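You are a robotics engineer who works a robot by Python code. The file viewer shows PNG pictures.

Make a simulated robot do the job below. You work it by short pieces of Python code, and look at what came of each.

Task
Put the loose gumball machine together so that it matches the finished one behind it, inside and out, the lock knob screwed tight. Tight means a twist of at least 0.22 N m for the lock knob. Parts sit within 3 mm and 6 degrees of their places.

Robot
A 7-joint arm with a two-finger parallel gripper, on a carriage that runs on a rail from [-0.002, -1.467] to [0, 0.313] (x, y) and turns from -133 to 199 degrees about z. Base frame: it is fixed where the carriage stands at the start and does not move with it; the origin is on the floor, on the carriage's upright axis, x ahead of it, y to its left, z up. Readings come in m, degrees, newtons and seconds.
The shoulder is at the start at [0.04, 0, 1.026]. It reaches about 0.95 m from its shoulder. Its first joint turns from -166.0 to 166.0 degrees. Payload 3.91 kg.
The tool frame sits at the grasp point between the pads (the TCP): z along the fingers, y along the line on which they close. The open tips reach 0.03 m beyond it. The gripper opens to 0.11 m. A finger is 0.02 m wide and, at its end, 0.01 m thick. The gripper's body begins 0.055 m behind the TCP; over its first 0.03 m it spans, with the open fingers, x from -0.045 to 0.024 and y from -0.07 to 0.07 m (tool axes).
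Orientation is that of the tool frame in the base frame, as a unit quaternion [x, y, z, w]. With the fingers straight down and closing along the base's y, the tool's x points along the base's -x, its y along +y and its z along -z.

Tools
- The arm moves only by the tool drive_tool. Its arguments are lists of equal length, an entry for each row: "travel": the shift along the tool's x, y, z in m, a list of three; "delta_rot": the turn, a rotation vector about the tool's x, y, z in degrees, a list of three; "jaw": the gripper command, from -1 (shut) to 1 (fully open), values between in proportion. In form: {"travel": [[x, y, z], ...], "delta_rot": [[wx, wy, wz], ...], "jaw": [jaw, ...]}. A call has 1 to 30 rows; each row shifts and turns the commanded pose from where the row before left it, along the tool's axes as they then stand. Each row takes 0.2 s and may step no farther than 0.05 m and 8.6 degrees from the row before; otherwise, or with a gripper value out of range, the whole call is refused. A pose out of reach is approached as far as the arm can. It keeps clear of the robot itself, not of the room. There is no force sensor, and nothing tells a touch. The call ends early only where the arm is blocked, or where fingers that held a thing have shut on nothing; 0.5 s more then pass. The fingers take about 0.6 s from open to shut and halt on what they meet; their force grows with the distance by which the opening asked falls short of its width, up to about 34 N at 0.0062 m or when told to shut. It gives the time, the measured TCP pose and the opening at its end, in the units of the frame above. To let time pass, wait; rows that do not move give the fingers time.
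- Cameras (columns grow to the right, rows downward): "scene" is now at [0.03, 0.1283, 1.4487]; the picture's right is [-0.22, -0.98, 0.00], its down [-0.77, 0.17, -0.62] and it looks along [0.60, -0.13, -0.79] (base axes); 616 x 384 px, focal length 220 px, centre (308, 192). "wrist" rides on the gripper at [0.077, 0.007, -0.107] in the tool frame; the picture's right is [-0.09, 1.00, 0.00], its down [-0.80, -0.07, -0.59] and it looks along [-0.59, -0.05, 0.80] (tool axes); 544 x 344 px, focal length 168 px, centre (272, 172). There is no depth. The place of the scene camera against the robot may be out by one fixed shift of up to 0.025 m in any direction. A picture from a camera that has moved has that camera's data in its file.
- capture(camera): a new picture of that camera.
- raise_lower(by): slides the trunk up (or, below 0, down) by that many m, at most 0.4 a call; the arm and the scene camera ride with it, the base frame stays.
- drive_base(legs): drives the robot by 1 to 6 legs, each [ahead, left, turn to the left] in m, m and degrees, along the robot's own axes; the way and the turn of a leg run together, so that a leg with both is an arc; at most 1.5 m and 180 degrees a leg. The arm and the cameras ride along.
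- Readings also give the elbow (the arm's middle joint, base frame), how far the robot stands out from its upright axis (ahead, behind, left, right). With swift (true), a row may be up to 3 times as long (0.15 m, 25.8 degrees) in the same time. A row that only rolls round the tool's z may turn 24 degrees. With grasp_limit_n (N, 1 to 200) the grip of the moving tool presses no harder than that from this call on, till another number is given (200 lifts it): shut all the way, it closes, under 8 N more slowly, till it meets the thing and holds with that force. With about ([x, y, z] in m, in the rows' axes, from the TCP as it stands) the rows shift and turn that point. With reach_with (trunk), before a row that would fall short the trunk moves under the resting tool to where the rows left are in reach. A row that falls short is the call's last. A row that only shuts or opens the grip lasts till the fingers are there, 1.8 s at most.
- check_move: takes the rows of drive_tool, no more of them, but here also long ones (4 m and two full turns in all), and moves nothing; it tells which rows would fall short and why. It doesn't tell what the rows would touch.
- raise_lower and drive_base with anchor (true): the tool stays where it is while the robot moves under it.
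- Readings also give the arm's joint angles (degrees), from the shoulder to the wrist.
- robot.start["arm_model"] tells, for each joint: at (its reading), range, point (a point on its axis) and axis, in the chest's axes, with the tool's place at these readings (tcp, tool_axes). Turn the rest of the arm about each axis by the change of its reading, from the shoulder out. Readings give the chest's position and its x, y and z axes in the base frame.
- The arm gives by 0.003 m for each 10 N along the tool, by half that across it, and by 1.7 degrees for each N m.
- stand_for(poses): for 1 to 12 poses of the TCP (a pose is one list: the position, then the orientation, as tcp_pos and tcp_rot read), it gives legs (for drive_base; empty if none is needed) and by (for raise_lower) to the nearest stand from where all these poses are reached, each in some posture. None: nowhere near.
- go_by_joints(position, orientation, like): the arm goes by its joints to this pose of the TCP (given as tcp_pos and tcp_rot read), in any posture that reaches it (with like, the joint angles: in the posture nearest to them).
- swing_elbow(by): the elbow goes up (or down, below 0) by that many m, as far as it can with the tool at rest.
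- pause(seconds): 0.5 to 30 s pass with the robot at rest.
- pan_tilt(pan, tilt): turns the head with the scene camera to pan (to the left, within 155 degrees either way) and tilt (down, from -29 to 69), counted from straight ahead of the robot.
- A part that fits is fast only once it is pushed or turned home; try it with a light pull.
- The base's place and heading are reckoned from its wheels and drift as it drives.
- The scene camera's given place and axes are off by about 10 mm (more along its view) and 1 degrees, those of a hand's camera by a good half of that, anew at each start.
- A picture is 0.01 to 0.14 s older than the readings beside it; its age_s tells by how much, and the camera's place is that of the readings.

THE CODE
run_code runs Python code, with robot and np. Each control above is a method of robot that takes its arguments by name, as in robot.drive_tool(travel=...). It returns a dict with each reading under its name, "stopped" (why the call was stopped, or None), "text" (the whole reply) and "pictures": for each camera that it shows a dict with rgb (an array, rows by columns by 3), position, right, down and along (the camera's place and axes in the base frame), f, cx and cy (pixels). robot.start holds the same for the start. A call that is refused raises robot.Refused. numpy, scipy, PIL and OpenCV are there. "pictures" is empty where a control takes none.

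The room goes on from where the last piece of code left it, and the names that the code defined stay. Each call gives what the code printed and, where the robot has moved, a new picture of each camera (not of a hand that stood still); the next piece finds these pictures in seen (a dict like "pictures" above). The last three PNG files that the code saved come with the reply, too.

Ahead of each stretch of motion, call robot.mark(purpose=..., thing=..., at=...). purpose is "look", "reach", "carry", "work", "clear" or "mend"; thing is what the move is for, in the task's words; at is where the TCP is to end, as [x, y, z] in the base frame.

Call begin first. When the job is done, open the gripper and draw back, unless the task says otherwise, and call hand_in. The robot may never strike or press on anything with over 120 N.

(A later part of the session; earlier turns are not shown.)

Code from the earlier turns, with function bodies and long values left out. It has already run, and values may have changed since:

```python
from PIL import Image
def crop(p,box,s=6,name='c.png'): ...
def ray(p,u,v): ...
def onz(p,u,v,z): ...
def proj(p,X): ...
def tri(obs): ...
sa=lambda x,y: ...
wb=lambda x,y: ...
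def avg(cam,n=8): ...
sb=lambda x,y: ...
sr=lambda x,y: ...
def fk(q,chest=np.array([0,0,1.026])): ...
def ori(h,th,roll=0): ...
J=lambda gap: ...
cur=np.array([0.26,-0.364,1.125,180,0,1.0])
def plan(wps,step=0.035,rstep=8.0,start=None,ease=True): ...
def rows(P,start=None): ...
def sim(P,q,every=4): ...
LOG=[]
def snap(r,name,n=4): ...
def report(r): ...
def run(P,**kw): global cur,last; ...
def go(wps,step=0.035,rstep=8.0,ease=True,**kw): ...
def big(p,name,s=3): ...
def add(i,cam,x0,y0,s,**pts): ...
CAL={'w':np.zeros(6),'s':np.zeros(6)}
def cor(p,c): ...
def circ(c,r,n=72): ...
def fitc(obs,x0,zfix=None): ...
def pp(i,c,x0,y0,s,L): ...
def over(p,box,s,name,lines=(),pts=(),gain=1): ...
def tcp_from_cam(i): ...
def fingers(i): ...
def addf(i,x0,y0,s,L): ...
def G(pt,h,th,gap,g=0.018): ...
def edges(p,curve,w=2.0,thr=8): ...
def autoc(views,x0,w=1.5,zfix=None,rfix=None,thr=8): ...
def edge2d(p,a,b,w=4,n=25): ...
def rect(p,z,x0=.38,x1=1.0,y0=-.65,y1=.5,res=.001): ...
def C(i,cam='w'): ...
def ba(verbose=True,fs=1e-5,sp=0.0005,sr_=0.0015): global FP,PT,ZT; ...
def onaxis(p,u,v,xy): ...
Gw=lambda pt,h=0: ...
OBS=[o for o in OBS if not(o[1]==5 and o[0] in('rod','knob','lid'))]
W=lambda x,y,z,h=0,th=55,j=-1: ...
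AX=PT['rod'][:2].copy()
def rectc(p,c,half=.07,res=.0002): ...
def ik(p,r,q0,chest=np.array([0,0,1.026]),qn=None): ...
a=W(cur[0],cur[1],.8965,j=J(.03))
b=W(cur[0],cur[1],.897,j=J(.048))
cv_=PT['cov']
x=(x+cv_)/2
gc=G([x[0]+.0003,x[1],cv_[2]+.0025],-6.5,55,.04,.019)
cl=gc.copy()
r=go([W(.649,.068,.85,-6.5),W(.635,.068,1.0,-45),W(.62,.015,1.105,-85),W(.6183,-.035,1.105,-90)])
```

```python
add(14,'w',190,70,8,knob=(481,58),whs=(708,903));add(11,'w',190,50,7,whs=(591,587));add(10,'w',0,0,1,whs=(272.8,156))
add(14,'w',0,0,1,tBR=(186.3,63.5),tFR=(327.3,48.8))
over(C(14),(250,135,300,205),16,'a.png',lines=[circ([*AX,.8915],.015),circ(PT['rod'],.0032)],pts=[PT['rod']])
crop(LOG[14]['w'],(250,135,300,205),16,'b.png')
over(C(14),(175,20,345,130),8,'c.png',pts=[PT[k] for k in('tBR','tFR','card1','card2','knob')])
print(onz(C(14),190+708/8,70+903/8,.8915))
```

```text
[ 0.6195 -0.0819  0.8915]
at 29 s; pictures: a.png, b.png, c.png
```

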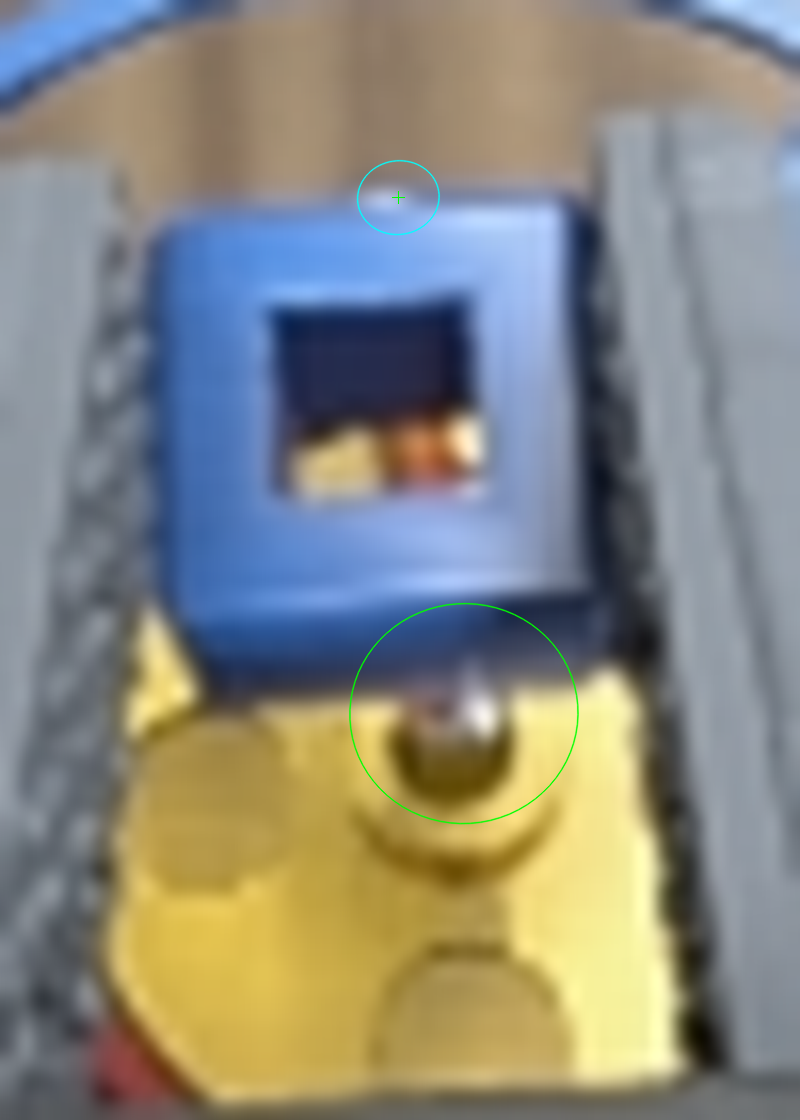

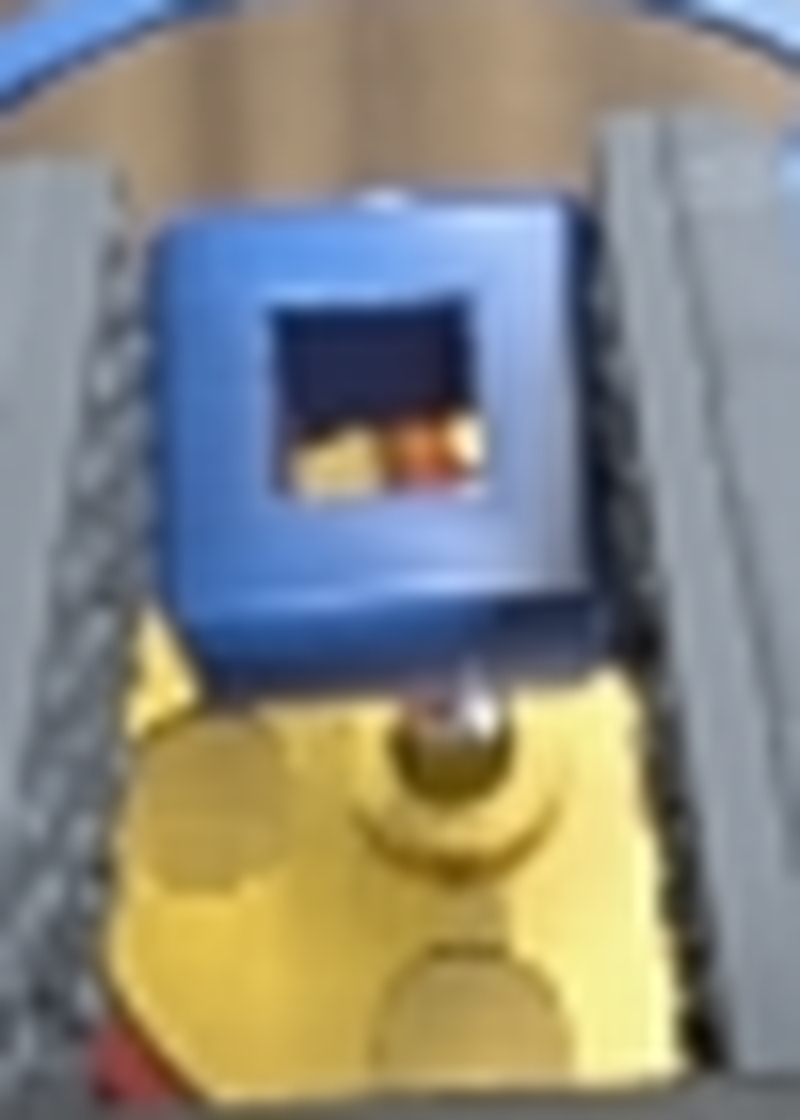

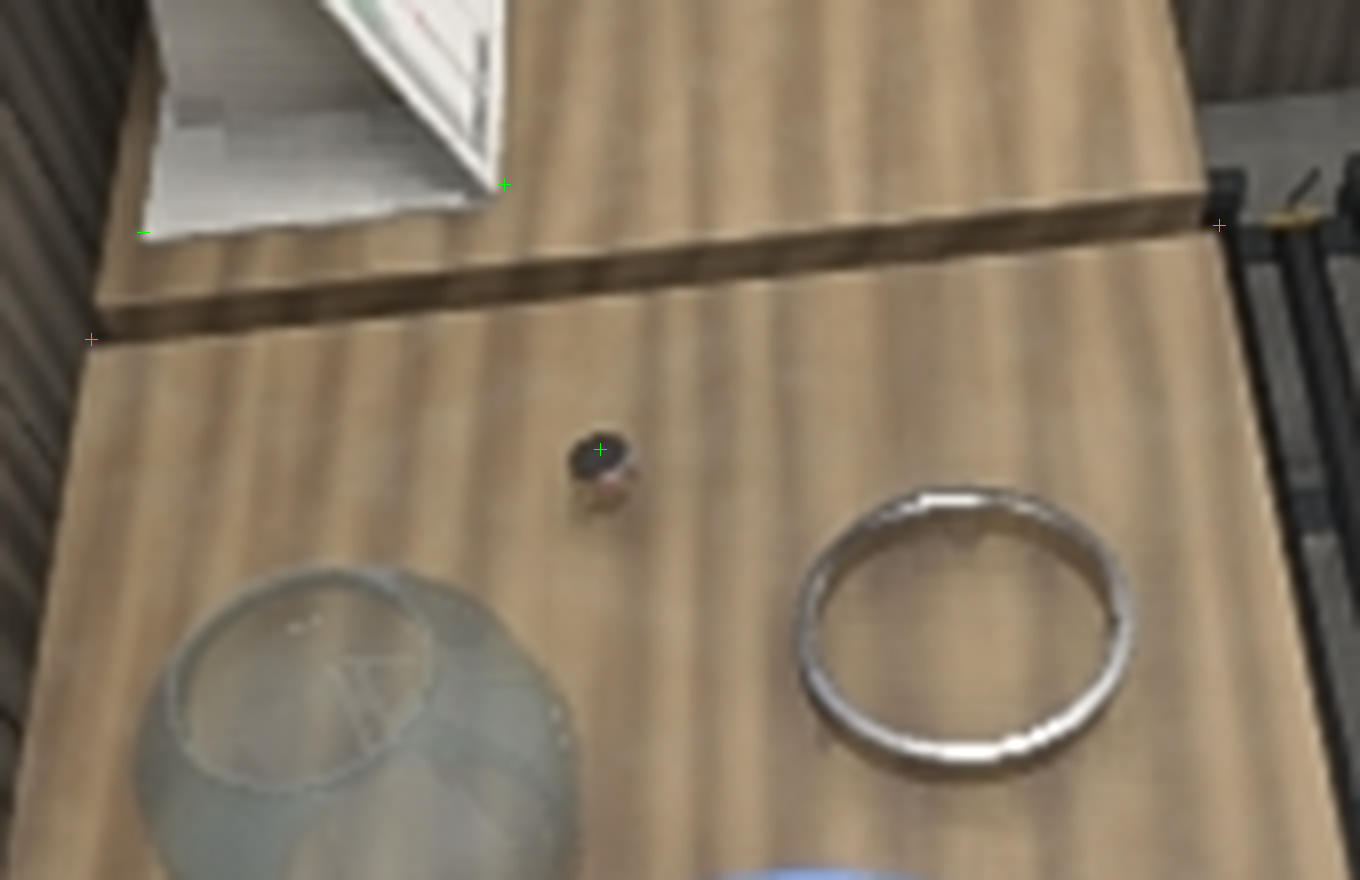

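```python
OBS=[o for o in OBS if o[1]!=14]
add(14,'w',250,135,16,whs=(452,741),rod=(385,225))
add(14,'w',175,20,8,knob=(600,458),tBR=(88,349),tFR=(1213,229),card1=(141,241))
ba();
for i in(7,13,14):
    p,r_=tcp_from_cam(i);c=cor(LOG[i]['w'],CAL['w'])
    if i==7: print('rod7',onz(c,210+552/9,105+428/9,PT['rod'][2]),'tcp-cmd',p-LOG[i]['cmd'][:3]);continue
    print('hole-tcp',onz(c,190+668/8,70+718/8,p[2]-.0125)-p,'tcp-cmd',p-LOG[i]['cmd'][:3])
    print([onz(c,250+x/16,135+y/16,p[2]-.0125)-p for x,y in[(268,310),(471,295),(476,484),(272,500)]])
print('rod14',onz(c,250+385/16,135+225/16,PT['rod'][2]))
```

```text
{'w': array([-0.0003, -0.0012, -0.0018, -0.0015, -0.0041,  0.0006]), 's': array([0.0089, 0.0065, 0.0274, 0.0116, 0.0149, 0.0147])} [0.0013 0.0007] ZT 0.7390787567374084 0.002180569426628871 f -3.493729377962023e-08 1.0000062222289288e-05 sd [0.0002 0.0005 0.0009 0.0016 0.0012 0.002 ] cost 40.2413445787229
{0: array([-0.0001,  0.0002, -0.0001, -0.0009, -0.0002,  0.    ]), 1: array([ 0.    ,  0.0002,  0.0002, -0.0002, -0.0006,  0.0002]), 2: array([-0.0001, -0.0002,  0.0006, -0.0007, -0.0006, -0.0007]), 3: array([0.0001, 0.    , 0.0001, 0.0002, 0.0011, 0.0001]), 4: array([-0.0007, -0.    ,  0.    , -0.0001, -0.0008, -0.0003]), 5: array([ 0.0001, -0.0003, -0.0006,  0.0007,  0.0014,  0.0003]), 7: array([-0.0001,  0.0001,  0.    , -0.0001,  0.0001, -0.    ]), 8: array([-0.0002,  0.0005,  0.0002, -0.0002, -0.0006,  0.    ]), 10: array([ 0.0001,  0.0006,  0.0002, -0.0008,  0.0008, -0.0002]), 11: array([-0.0001, -0.0004, -0.0003,  0.0008, -0.0008,  0.0001]), 12: array([-0.    , -0.0001, -0.    ,  0.0001, -0.0001, -0.0001]), 14: array([ 0.    , -0.0004, -0.0001,  0.0015, -0.0001,  0.0013])}
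bBRt [ 0.6969 -0.1661  0.7886] [1.5 0.8 1.5] [(2, 'w', [0.3, 0.1]), (1, 'w', [0.1, -0.1]), (3, 'w', [0.0, -0.1]), (4, 'w', [-0.1, 0.1])]
bFLb [ 0.54   -0.0151  0.7463] [1.1 2.  1.9] [(2, 'w', [-0.5, 0.0]), (0, 's', [0.5, 0.2]), (3, 'w', [0.1, -0.1])]
bFRb [ 0.5424 -0.1663  0.7427] [0.8 0.8 1.8] [(2, 'w', [0.0, -0.0]), (1, 'w', [-0.3, 0.0]), (0, 's', [-0.1, -0.2]), (3, 'w', [0.1, 0.1]), (4, 'w', [-0.1, -0.1])]
bFRt [ 0.5398 -0.1677  0.7972] [3.5 2.8 8.7] [(2, 'w', [-0.3, -0.1]), (1, 'w', [0.0, 0.4])]
card1 [ 0.9538 -0.7293  0.7419] [3.2 3.3 2.7] [(5, 'w', [0.0, 0.0]), (2, 'w', [-0.1, -0.1]), (0, 's', [0.1, 0.2]), (14, 'w', [-0.0, -0.0])]
card2 [ 0.7574 -0.7271  0.7476] [2.9 4.4 3.3] [(5, 'w', [0.6, 0.1]), (2, 'w', [-0.3, -0.0])]
cov [0.6664 0.065  0.7783] [0.9 0.6 1.5] [(5, 'w', [0.0, -0.1]), (0, 's', [0.0, 0.2]), (7, 'w', [0.1, -0.0]), (10, 'w', [0.2, 0.1]), (8, 'w', [-0.1, -0.0]), (12, 'w', [0.1, -0.0]), (11, 'w', [-0.3, -0.0])]
dBL [0.5524 0.1177 0.7702] [1.3 1.6 1.8] [(2, 'w', [-0.1, 0.1]), (0, 'w', [-0.7, -0.1]), (0, 's', [-0.2, -0.2])]
dFL [0.4928 0.1729 0.7733] [1.5 3.3 2.8] [(2, 'w', [-0.0, -0.0]), (0, 'w', [-0.0, -0.1])]
hF [ 0.5923 -0.2431  0.7556] [2.4 0.6 4.3] [(2, 'w', [0.1, -0.1]), (1, 'w', [0.0, 0.1]), (3, 'w', [-0.1, 0.1])]
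hL [ 0.5532 -0.2107  0.7543] [1.2 0.6 2.3] [(2, 'w', [0.2, -0.0]), (1, 'w', [-0.1, -0.1]), (0, 'w', [0.0, 0.1]), (0, 's', [-0.0, 0.1])]
hN [ 0.5211 -0.2507  0.7551] [0.9 0.5 2.2] [(2, 'w', [0.1, -0.1]), (1, 'w', [-0.0, -0.1]), (0, 'w', [0.2, 0.0]), (0, 's', [-0.2, 0.0]), (3, 'w', [0.1, 0.1])]
hR [ 0.562  -0.2821  0.751 ] [1.9 0.7 3.8] [(2, 'w', [-0.1, 0.1]), (1, 'w', [0.2, 0.2]), (0, 'w', [0.2, 0.0])]
knob [ 0.7035 -0.5231  0.7641] [1.4 1.4 1.7] [(1, 'w', [-0.3, -0.1]), (2, 'w', [0.3, 0.1]), (3, 'w', [0.0, -0.0]), (5, 'w', [-0.2, -0.3]), (14, 'w', [-0.2, -0.2])]
lid [0.533  0.2819 0.7699] [1.4 1.8 1.8] [(2, 'w', [0.2, -0.5]), (0, 'w', [0.3, 0.2]), (0, 's', [0.1, 0.4]), (5, 'w', [-0.1, 0.3])]
rFLb [0.7535 0.263  0.7435] [1.9 2.1 2.1] [(2, 'w', [0.1, 0.1]), (0, 's', [0.1, -0.2]), (5, 'w', [-0.3, -0.1])]
rFRb [0.7945 0.116  0.7421] [1.7 1.  1.8] [(2, 'w', [-0.0, 0.0]), (0, 's', [-0.1, -0.4]), (5, 'w', [0.3, 0.2]), (12, 'w', [-0.1, 0.0])]
rod [ 0.6194 -0.0889  1.0404] [0.5 0.4 1. ] [(0, 's', [-0.1, -0.1]), (5, 'w', [-0.0, -0.2]), (7, 'w', [-0.0, 0.0]), (8, 'w', [-0.0, 0.1]), (14, 'w', [-0.0, -0.2])]
tBR [ 0.976  -0.6595  0.7386] [2.7 2.6 2.2] [(5, 'w', [0.3, 0.2]), (2, 'w', [-0.3, -0.1]), (0, 's', [-0.1, -0.1]), (14, 'w', [0.1, -0.1])]
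tFR [ 0.3995 -0.6561  0.7395] [1.3 2.  2.1] [(0, 'w', [-0.3, 0.1]), (5, 'w', [-0.0, -0.1]), (14, 'w', [0.2, 0.3])]
wh [ 0.5571 -0.2466  0.7759] [1.3 0.5 2.4] [(2, 'w', [0.1, 0.1]), (1, 'w', [0.4, 0.1]), (0, 'w', [-0.0, -0.0]), (0, 's', [0.1, 0.1]), (3, 'w', [-0.2, 0.0])]
whs [ 0.62   -0.0882  0.8857] [0.8 0.4 1.8] [(11, 'w', [0.1, -0.1]), (10, 'w', [-0.1, 0.1]), (14, 'w', [0.0, 0.1])]
rod7 [ 0.6195 -0.0889  1.0404] tcp-cmd [-0.0014 -0.0007 -0.0021]
hole-tcp [ 0.0159 -0.0022 -0.0125] tcp-cmd [-0.0011 -0.001  -0.0006]
[array([ 0.0223,  0.003 , -0.0125]), array([ 0.021 , -0.0085, -0.0125]), array([ 0.0096, -0.0068, -0.0125]), array([ 0.0109,  0.0045, -0.0125])]
hole-tcp [-0.0003 -0.016  -0.0125] tcp-cmd [ 0.0007 -0.0011 -0.0009]
[array([ 0.0056, -0.0218, -0.0125]), array([-0.006 , -0.0218, -0.0125]), array([-0.0056, -0.0104, -0.0125]), array([ 0.0058, -0.0103, -0.0125])]
rod14 [ 0.6195 -0.0878  1.0404]
at 29 s; pictures: none, as the robot has not moved
```

```python
P=plan([W(.6193,-.064,1.102,-90),W(.6193,-.0708,1.082,-90)],step=.015)
P=np.vstack([P,plan([W(.6193,-.0708,1.061,-90)],step=.005,start=P[-1])])
r=run(P);snap(r,'cover on tip');print(tcp_from_cam(-1)[0])
over(C(-1),(220,110,330,210),10,'a.png',pts=[PT['rod']]);crop(LOG[-1]['s'],(280,70,380,200),7,'b.png')
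```

```text
t 31.3 stopped None pos [0.6198, -0.0718, 1.0605] err mm [ 0.5 -1.  -0.5] rot err [0.09 0.11 0.22] gap 0.025 q [-32.3, 40.2, -36.0, 82.3, 145.2, -70.3, 106.5] chest [0.001, -0.0003, 1.0258]
snap 15 cover on tip
[ 0.6192 -0.072   1.0597]
at 31 s; pictures: scene, wrist, a.png, b.png
```

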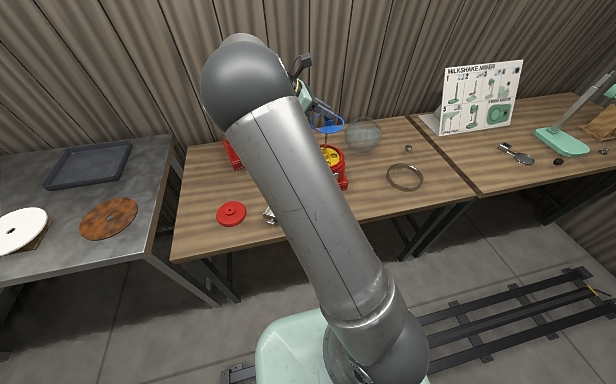

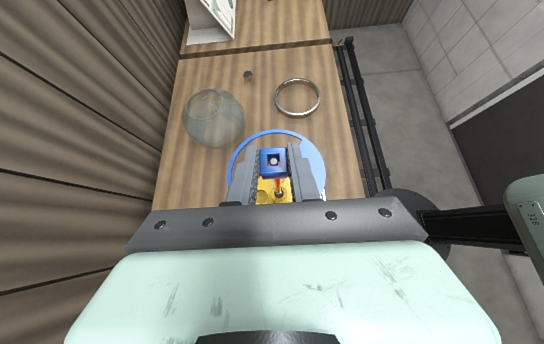

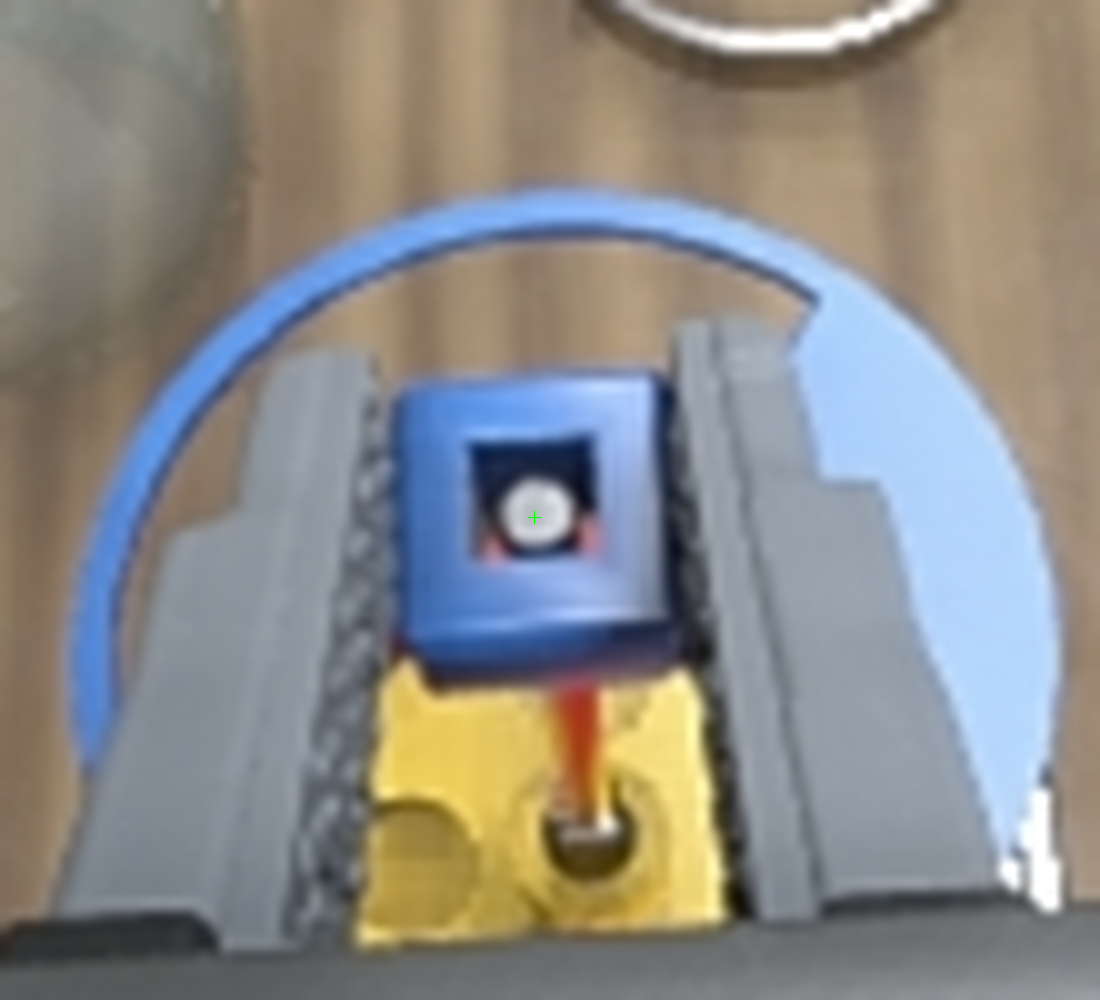

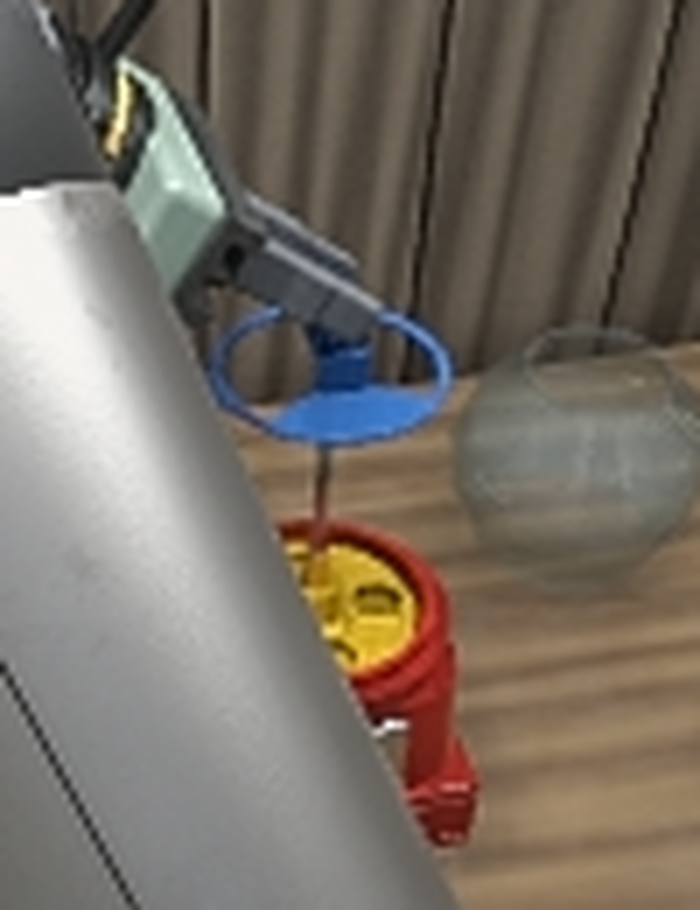

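```python
add(15,'w',220,110,10,rod=(537,511))
r=go([W(.6192,-.0711,.948,-90)],step=.018);snap(r,'cover above square');p=tcp_from_cam(-1)[0];print(p)
over(C(-1),(210,20,340,210),6,'a.png',lines=[[PT['rod'],[*PT['rod'][:2],p[2]-.0125]]]);crop(LOG[-1]['w'],(220,110,330,210),11,'b.png')
```

```text
t 33.4 stopped None pos [0.6206, -0.0724, 0.946] err mm [ 1.4 -1.3 -2. ] rot err [-0.02  0.08  0.32] gap 0.025 q [-31.1, 48.7, -33.4, 87.2, 145.2, -61.3, 116.1] chest [0.001, -0.0002, 1.0258]
snap 16 cover above square
[ 0.6201 -0.0723  0.9469]
at 33 s; pictures: scene, wrist, a.png, b.png
```

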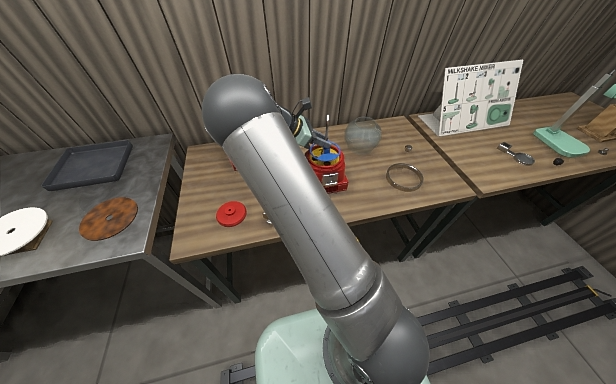

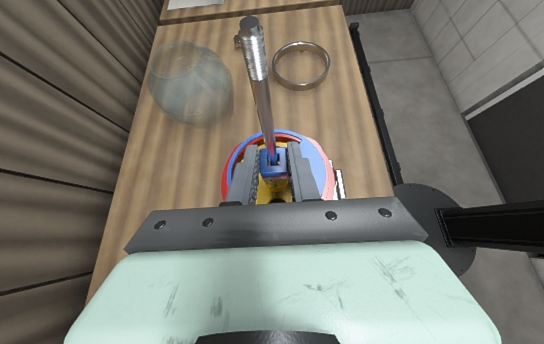

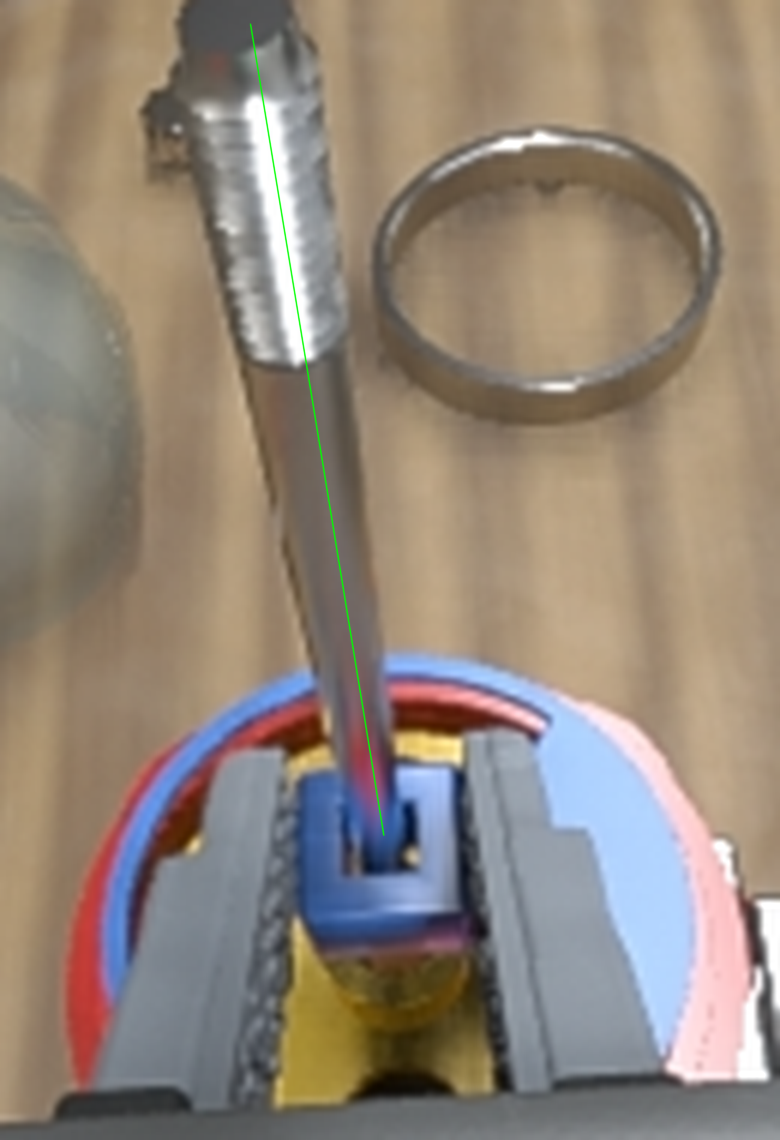

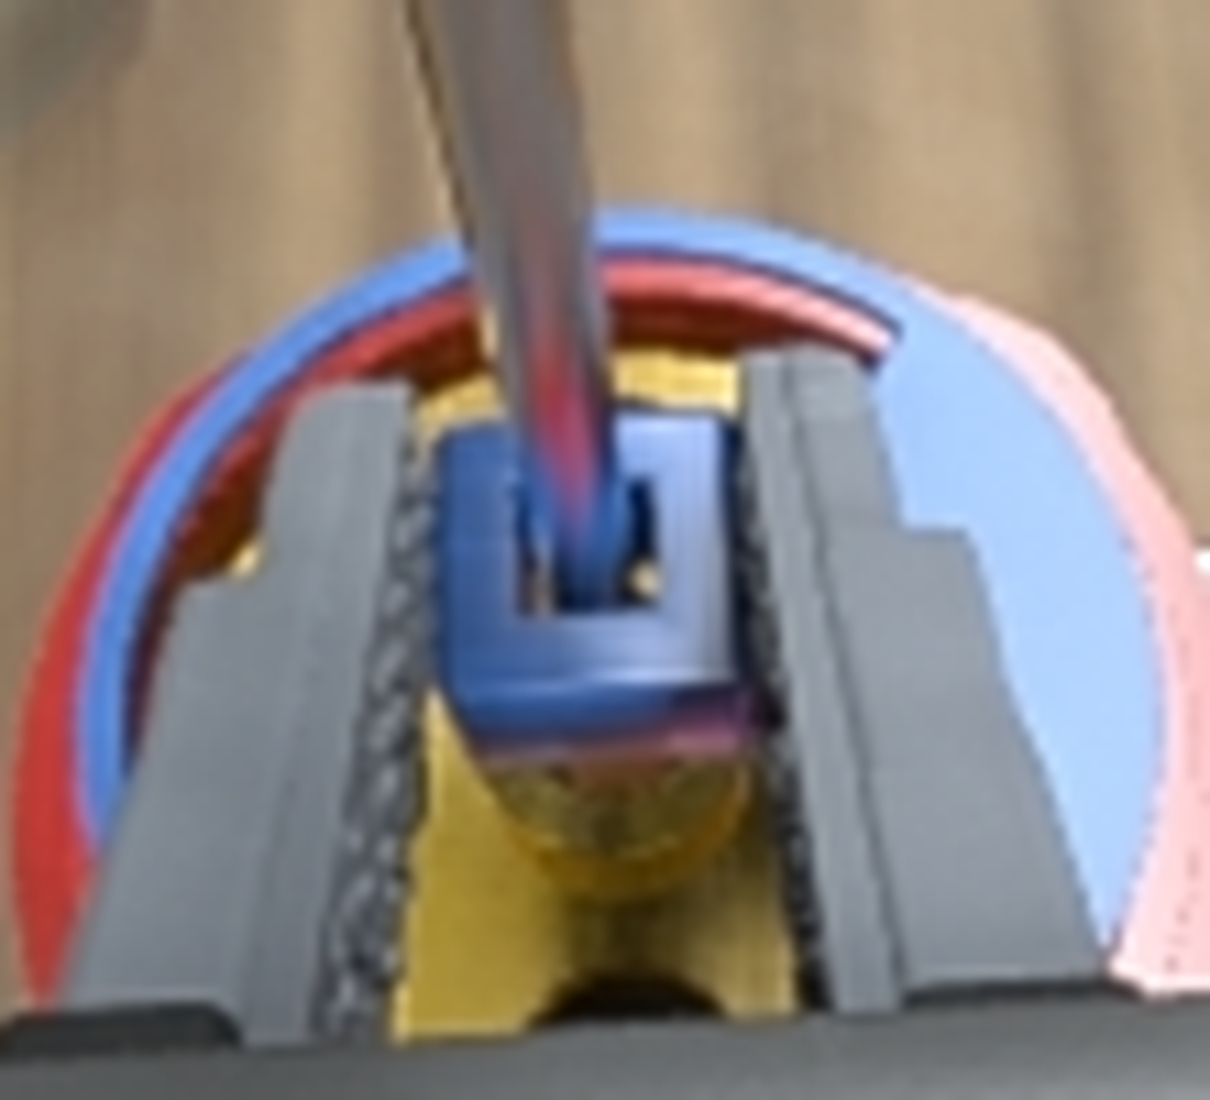

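```python
add(16,'w',210,20,6,rod=(237,11))
r=go([W(.6196,-.0714,.944,-90),W(.6196,-.0714,.921,-90)],step=.005);snap(r,'cover seated');p=tcp_from_cam(-1)[0];print(p)
crop(LOG[-1]['w'],(200,100,350,210),9,'b.png');crop(LOG[-1]['s'],(280,100,380,200),8,'a.png')
```

```text
t 35.2 stopped None pos [0.6191, -0.0734, 0.9209] err mm [-0.5 -2.  -0.1] rot err [ 0.09  0.11 -0.15] gap 0.025 q [-29.3, 50.6, -30.4, 87.3, 143.4, -60.6, 119.5] chest [0.0009, -0.0002, 1.026]
snap 17 cover seated
[ 0.6197 -0.0723  0.9197]
at 35 s; pictures: scene, wrist, b.png, a.png
```

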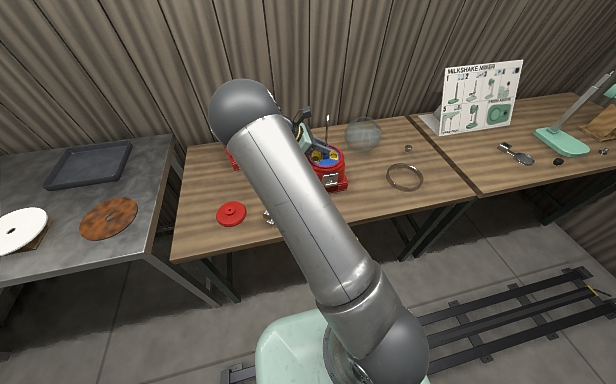

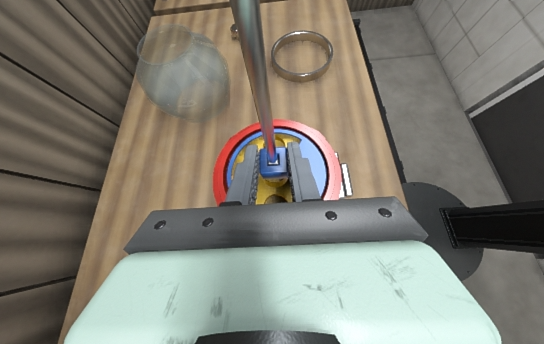

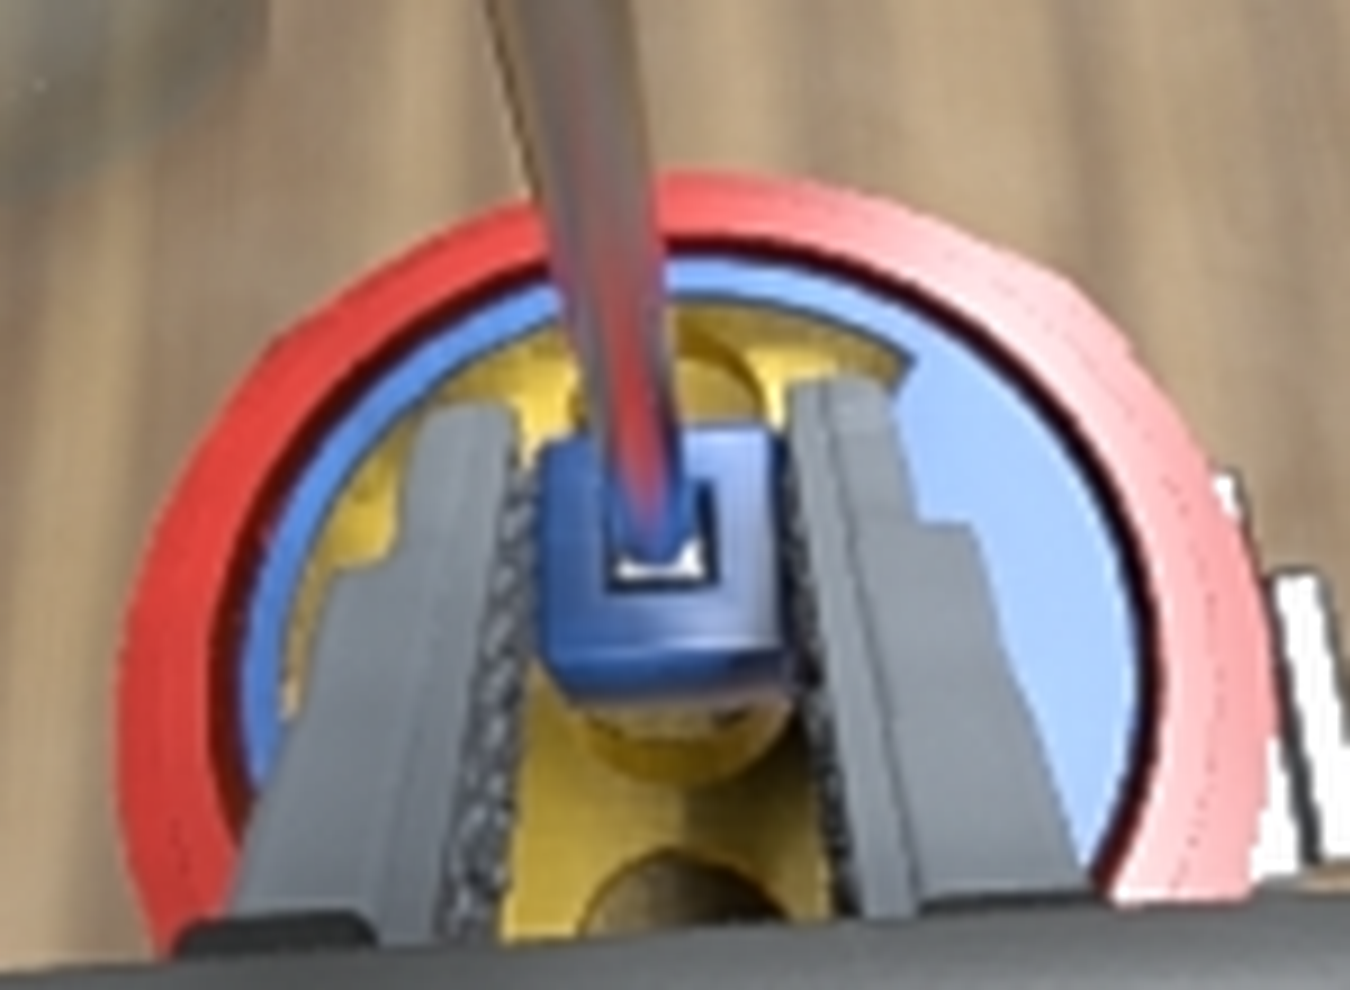

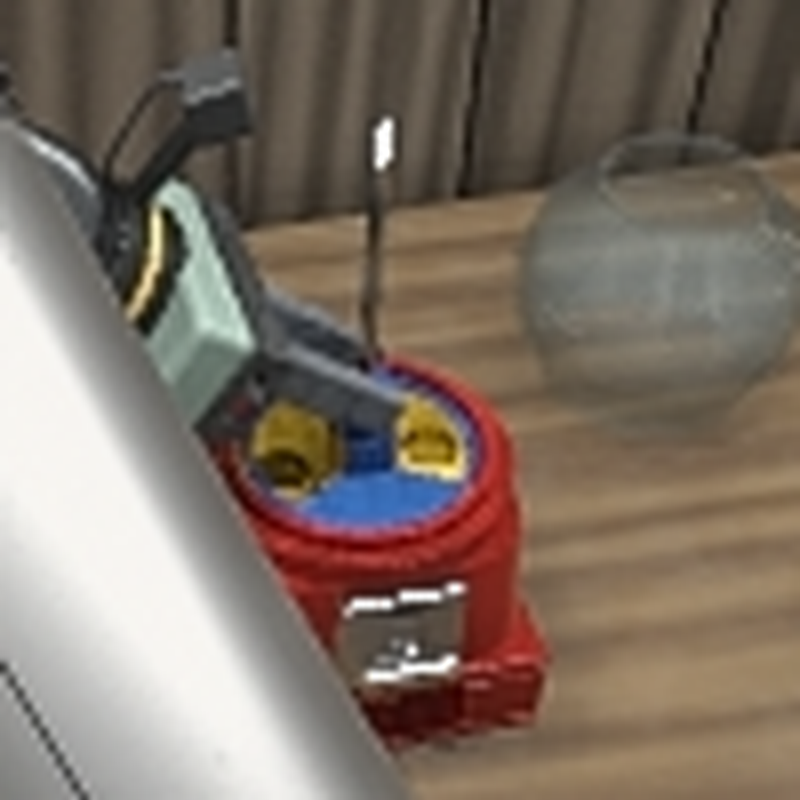

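```python
robot.mark(purpose='work',thing='blue cover of the gumball machine',at=[.6196,-.0714,.918])
r=go([W(.6196,-.0714,.9175,-90)],step=.002);snap(r,'cover pressed');p=tcp_from_cam(-1)[0];print(p)
crop(LOG[-1]['w'],(200,100,350,210),7,'b.png')
ba(False)
dc=np.array([.5,.13,.77])
Image.fromarray(np.hstack([rectc(c,dc,.08,.00025)[:640,:640] for c in(C(0),C(2),C(0,'s'))])).save('a.png')
crop(LOG[13]['w'],(50,0,240,150),8,'c.png')
```

```text
t 35.8 stopped None pos [0.6195, -0.0725, 0.9193] err mm [-0.1 -1.1  1.8] rot err [-0.09 -0.   -0.  ] gap 0.025 q [-29.2, 50.9, -30.4, 87.1, 143.4, -60.7, 119.7] chest [0.0006, -0.0001, 1.0261]
snap 18 cover pressed
[ 0.6208 -0.0723  0.919 ]
{'w': array([-0.0003, -0.0012, -0.0019, -0.0017, -0.0044,  0.0007]), 's': array([0.0092, 0.006 , 0.027 , 0.0111, 0.0146, 0.0147])} [0.0013 0.0007] ZT 0.7389812115697362 0.002118588627509877 f -3.776860083064572e-08 1.0000075630168058e-05 sd [0.0002 0.0005 0.0008 0.0016 0.0012 0.002 ] cost 41.20336299072673
at 36 s; pictures: scene, wrist, b.png, a.png, c.png
```

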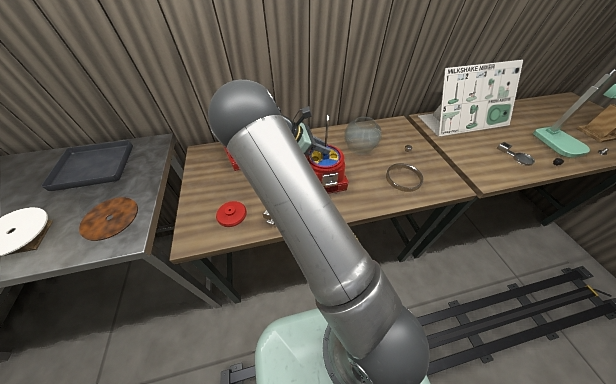

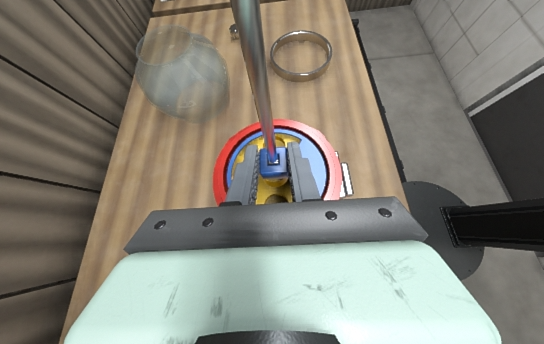

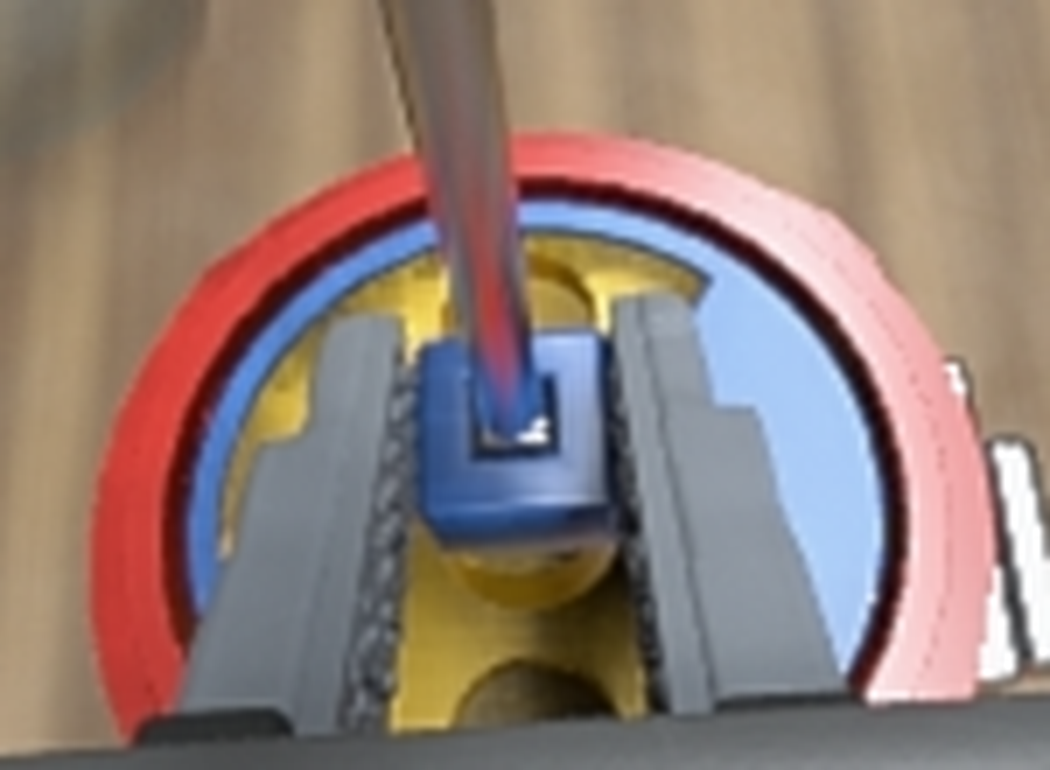

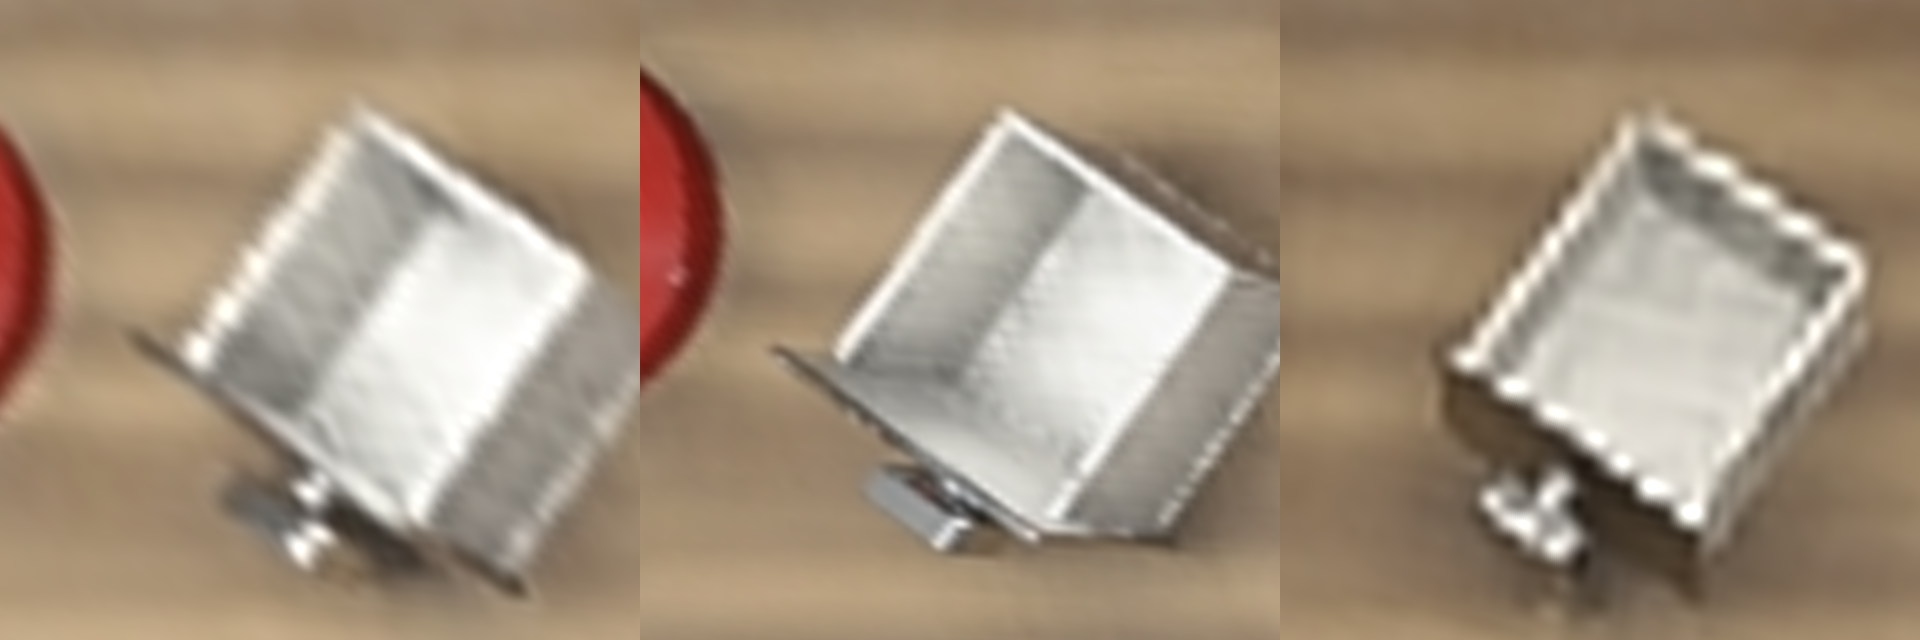

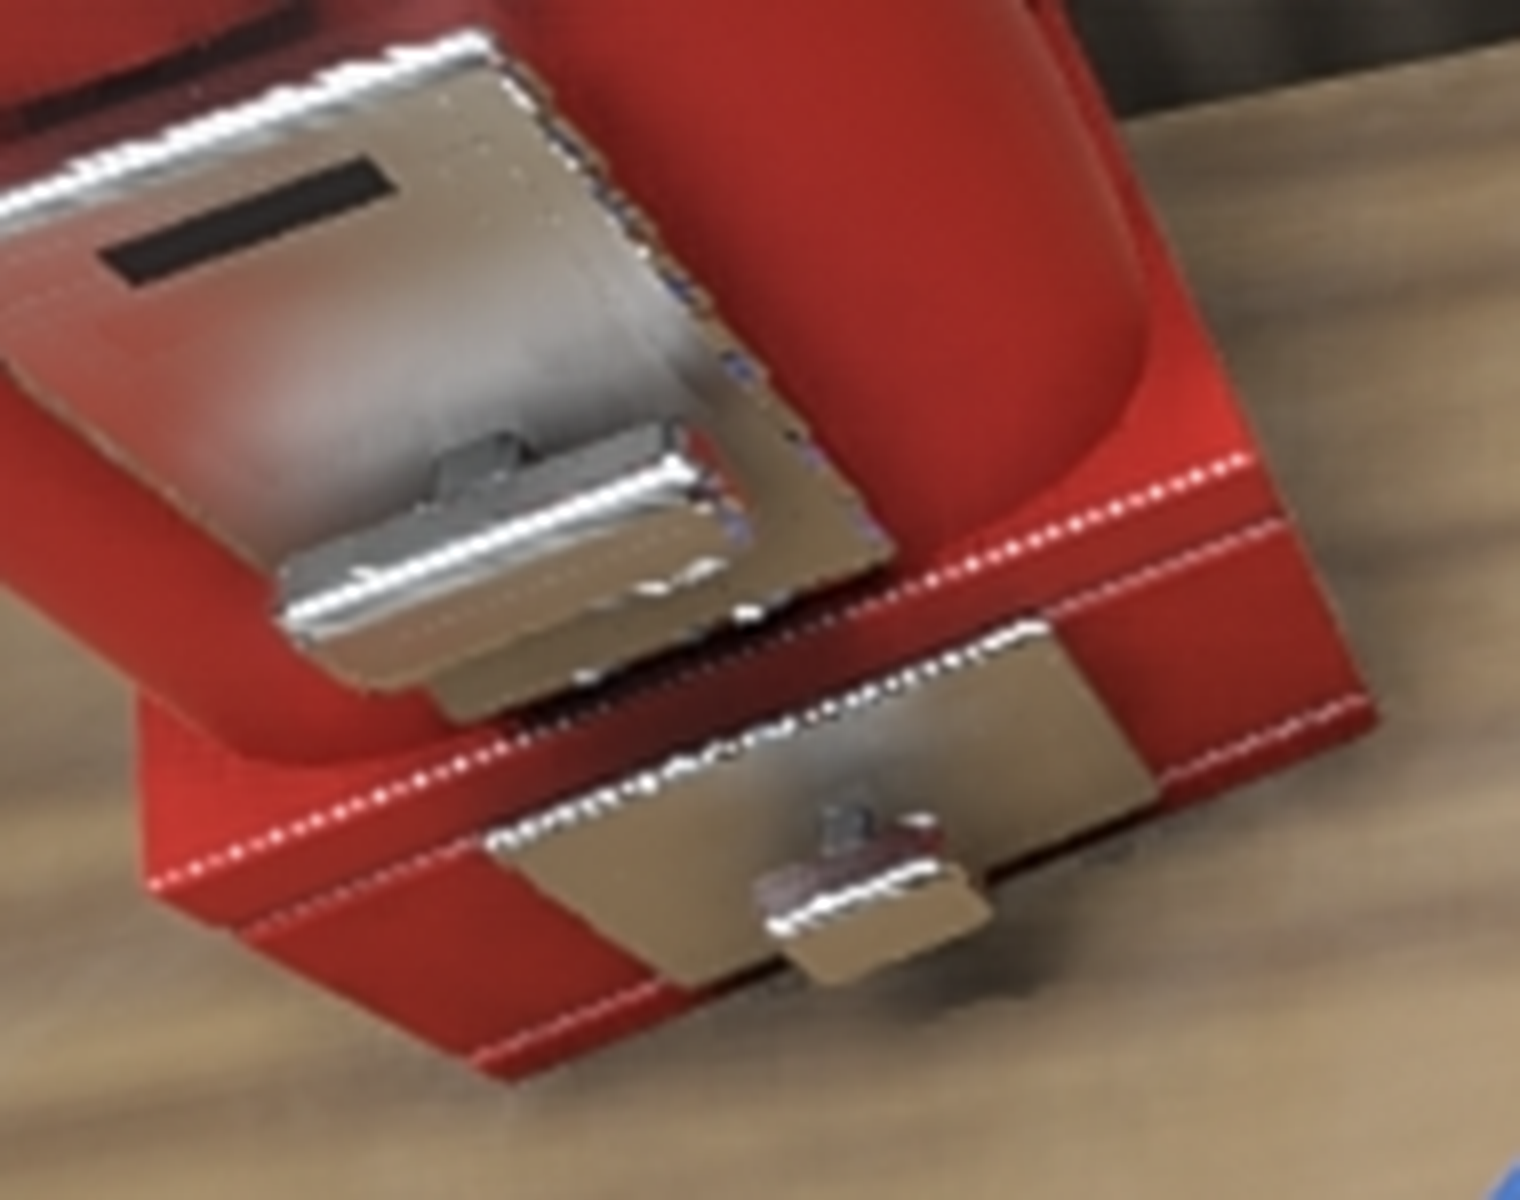

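```python
def onplane(p,u,v,P0,n):
    o,d=ray(p,u,v);return o+d*((np.array(P0)-o)@n)/(d@n)
add(13,'w',50,0,8,rFRb=(1381,722),rFLb=(510,1087))
ba(False)
d=PT['rFRb']-PT['rFLb'];ry=np.arctan2(d[0],-d[1]);nr=np.array([np.cos(ry),np.sin(ry),0]);lr=np.array([-nr[1],nr[0],0]);r0=(PT['rFRb']+PT['rFLb'])/2;print(np.degrees(ry),r0,np.linalg.norm(d))
for n,x,y,off in[('bottomR',1381,722,0),('floor line',1362,700,0),('ceil line',1283,521,0),('top',1252,457,0),('plate TR',1045,625,.003),('plate BR',1162,798,.003),('plate TL',485,848,.003),('plate BL',690,990,.003),('knob TR',945,862,.023),('knob BR',992,912,.023),('knob TL',765,928,.023),('knob BL',830,988,.023)]:
    X=onplane(C(13),50+x/8,y/8,r0-off*nr,nr);print(n,round((X-r0)@lr,4),X[2].round(4))
kn=tri([(C(2),491/6,1313/6),(C(0,'s'),200+424/6,80+852/6),(C(0),220+1133/5,120+97/5)]);print(kn)
kn=kn[0]
gd=G([kn[0],kn[1],.759],-34.5,45,.048,.021);print(gd)
pre=gd.copy();pre[:3]+=[-.018,.012,.05]
a=W(cur[0],cur[1],.9205,-90,j=J(.027));b=W(cur[0],cur[1],.921,-90,j=J(.046))
Pa=np.vstack([a,b,plan([W(.6196,-.035,.946,-90,j=J(.046))],step=.025,start=b)])
Pb=plan([W(.57,.06,.94,-70,52,j=J(.046)),W(.46,.17,.88,-40,46,j=J(.048)),pre],start=Pa[-1])
print(robot.check_move(**rows(np.vstack([Pa,Pb,gd])))['text'])
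q=sim(np.vstack([Pa,Pb,gd]),LOG[-1]['q'],3)
q=sim(plan([W(.43,.15,.80,-30,45),W(.415,0,.80,-10,45),W(.42,-.089,.782,0,45),W(.51,-.089,.782,0,45)],start=gd),q,2)
```

```text
{'w': array([-0.0003, -0.0012, -0.0019, -0.0016, -0.0043,  0.0011]), 's': array([0.0086, 0.0057, 0.0276, 0.011 , 0.0155, 0.0148])} [0.0013 0.0007] ZT 0.73905822664245 0.0021292307094468036 f -2.4865099939164052e-08 1.0000007055966342e-05 sd [0.0002 0.0005 0.0008 0.0015 0.0012 0.0019] cost 42.58342984452414
15.624382725809397 [0.7741 0.1889 0.7428] 0.15246511455161696
bottomR -0.0764 0.7425
floor line -0.0751 0.7479
ceil line -0.0757 0.7801
top -0.0755 0.7898
plate TR -0.0394 0.7815
plate BR -0.0387 0.7482
plate TL 0.0407 0.7824
plate BL 0.0408 0.7495
knob TR -0.0118 0.7702
knob BR -0.0116 0.7593
knob TL 0.0138 0.7717
knob BL 0.0148 0.7581
(array([0.453 , 0.1473, 0.7642]), [array([-0.2,  0.4]), array([-0. ,  0.3]), array([-0.3,  0.6])])
[  0.4408   0.1557   0.7738 -34.5     45.      -0.1273]
every row is in reach
[  0.62  -0.07   0.92 -90.    55.    -0.51] [-29.  51. -30.  87. 143. -61. 120.] 0.0 [0.32 0.14 1.24]
[  0.62  -0.04   0.95 -90.    55.    -0.16] [-32.  49. -30.  85. 144. -66. 119.] 0.0 [0.31 0.15 1.25]
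[  0.58   0.04   0.94 -73.98  52.66  -0.16] [-43.  41. -28.  99. 137. -56. 123.] 0.0 [0.25 0.17 1.29]
[  0.52   0.13   0.92 -54.79  49.05  -0.15] [-54.  34. -26. 114. 127. -46. 129.] 0.0 [0.2  0.18 1.32]
[  0.45   0.17   0.87 -38.2   45.66  -0.13] [-65.  34. -27. 128. 111. -33. 144.] 0.0 [0.16 0.21 1.32]
[  0.44   0.16   0.77 -34.5   45.    -0.13] [-33.  44.   8. 130.  80. -49. 170.] 0.1 [0.28 0.16 1.27]
[  0.44   0.15   0.79 -32.39  45.    -0.64] [-33.  41.   8. 132.  78. -48. 169.] 0.0 [0.27 0.16 1.29]
[  0.42   0.1    0.8  -21.    45.    -1.  ] [ -9.  40.  24. 144.  55. -58. 170.] 0.0 [0.31 0.06 1.29]
[  0.42   0.03   0.8  -13.83  45.    -1.  ] [ -3.  39.  15. 145.  37. -52. 170.] 34.1 [0.31 0.02 1.3 ]
[ 0.42 -0.03  0.8  -6.34 45.   -1.  ] [ 15.  40.  11. 145.   8. -47. 170.] 46.1 [ 0.31 -0.06  1.29]
[ 0.43 -0.09  0.78  0.   45.   -1.  ] [ 29.  42.   9. 145. -16. -48. 170.] 18.1 [ 0.29 -0.13  1.28]
[ 0.49 -0.09  0.78  0.   45.   -1.  ] [ 27.  42.  11. 138. -11. -43. 170.] 0.0 [ 0.3  -0.12  1.28]
[ 0.51 -0.09  0.78  0.   45.   -1.  ] [ 26.  42.  11. 135. -10. -40. 170.] 0.0 [ 0.3  -0.12  1.28]
at 36 s; pictures: scene, wrist
```

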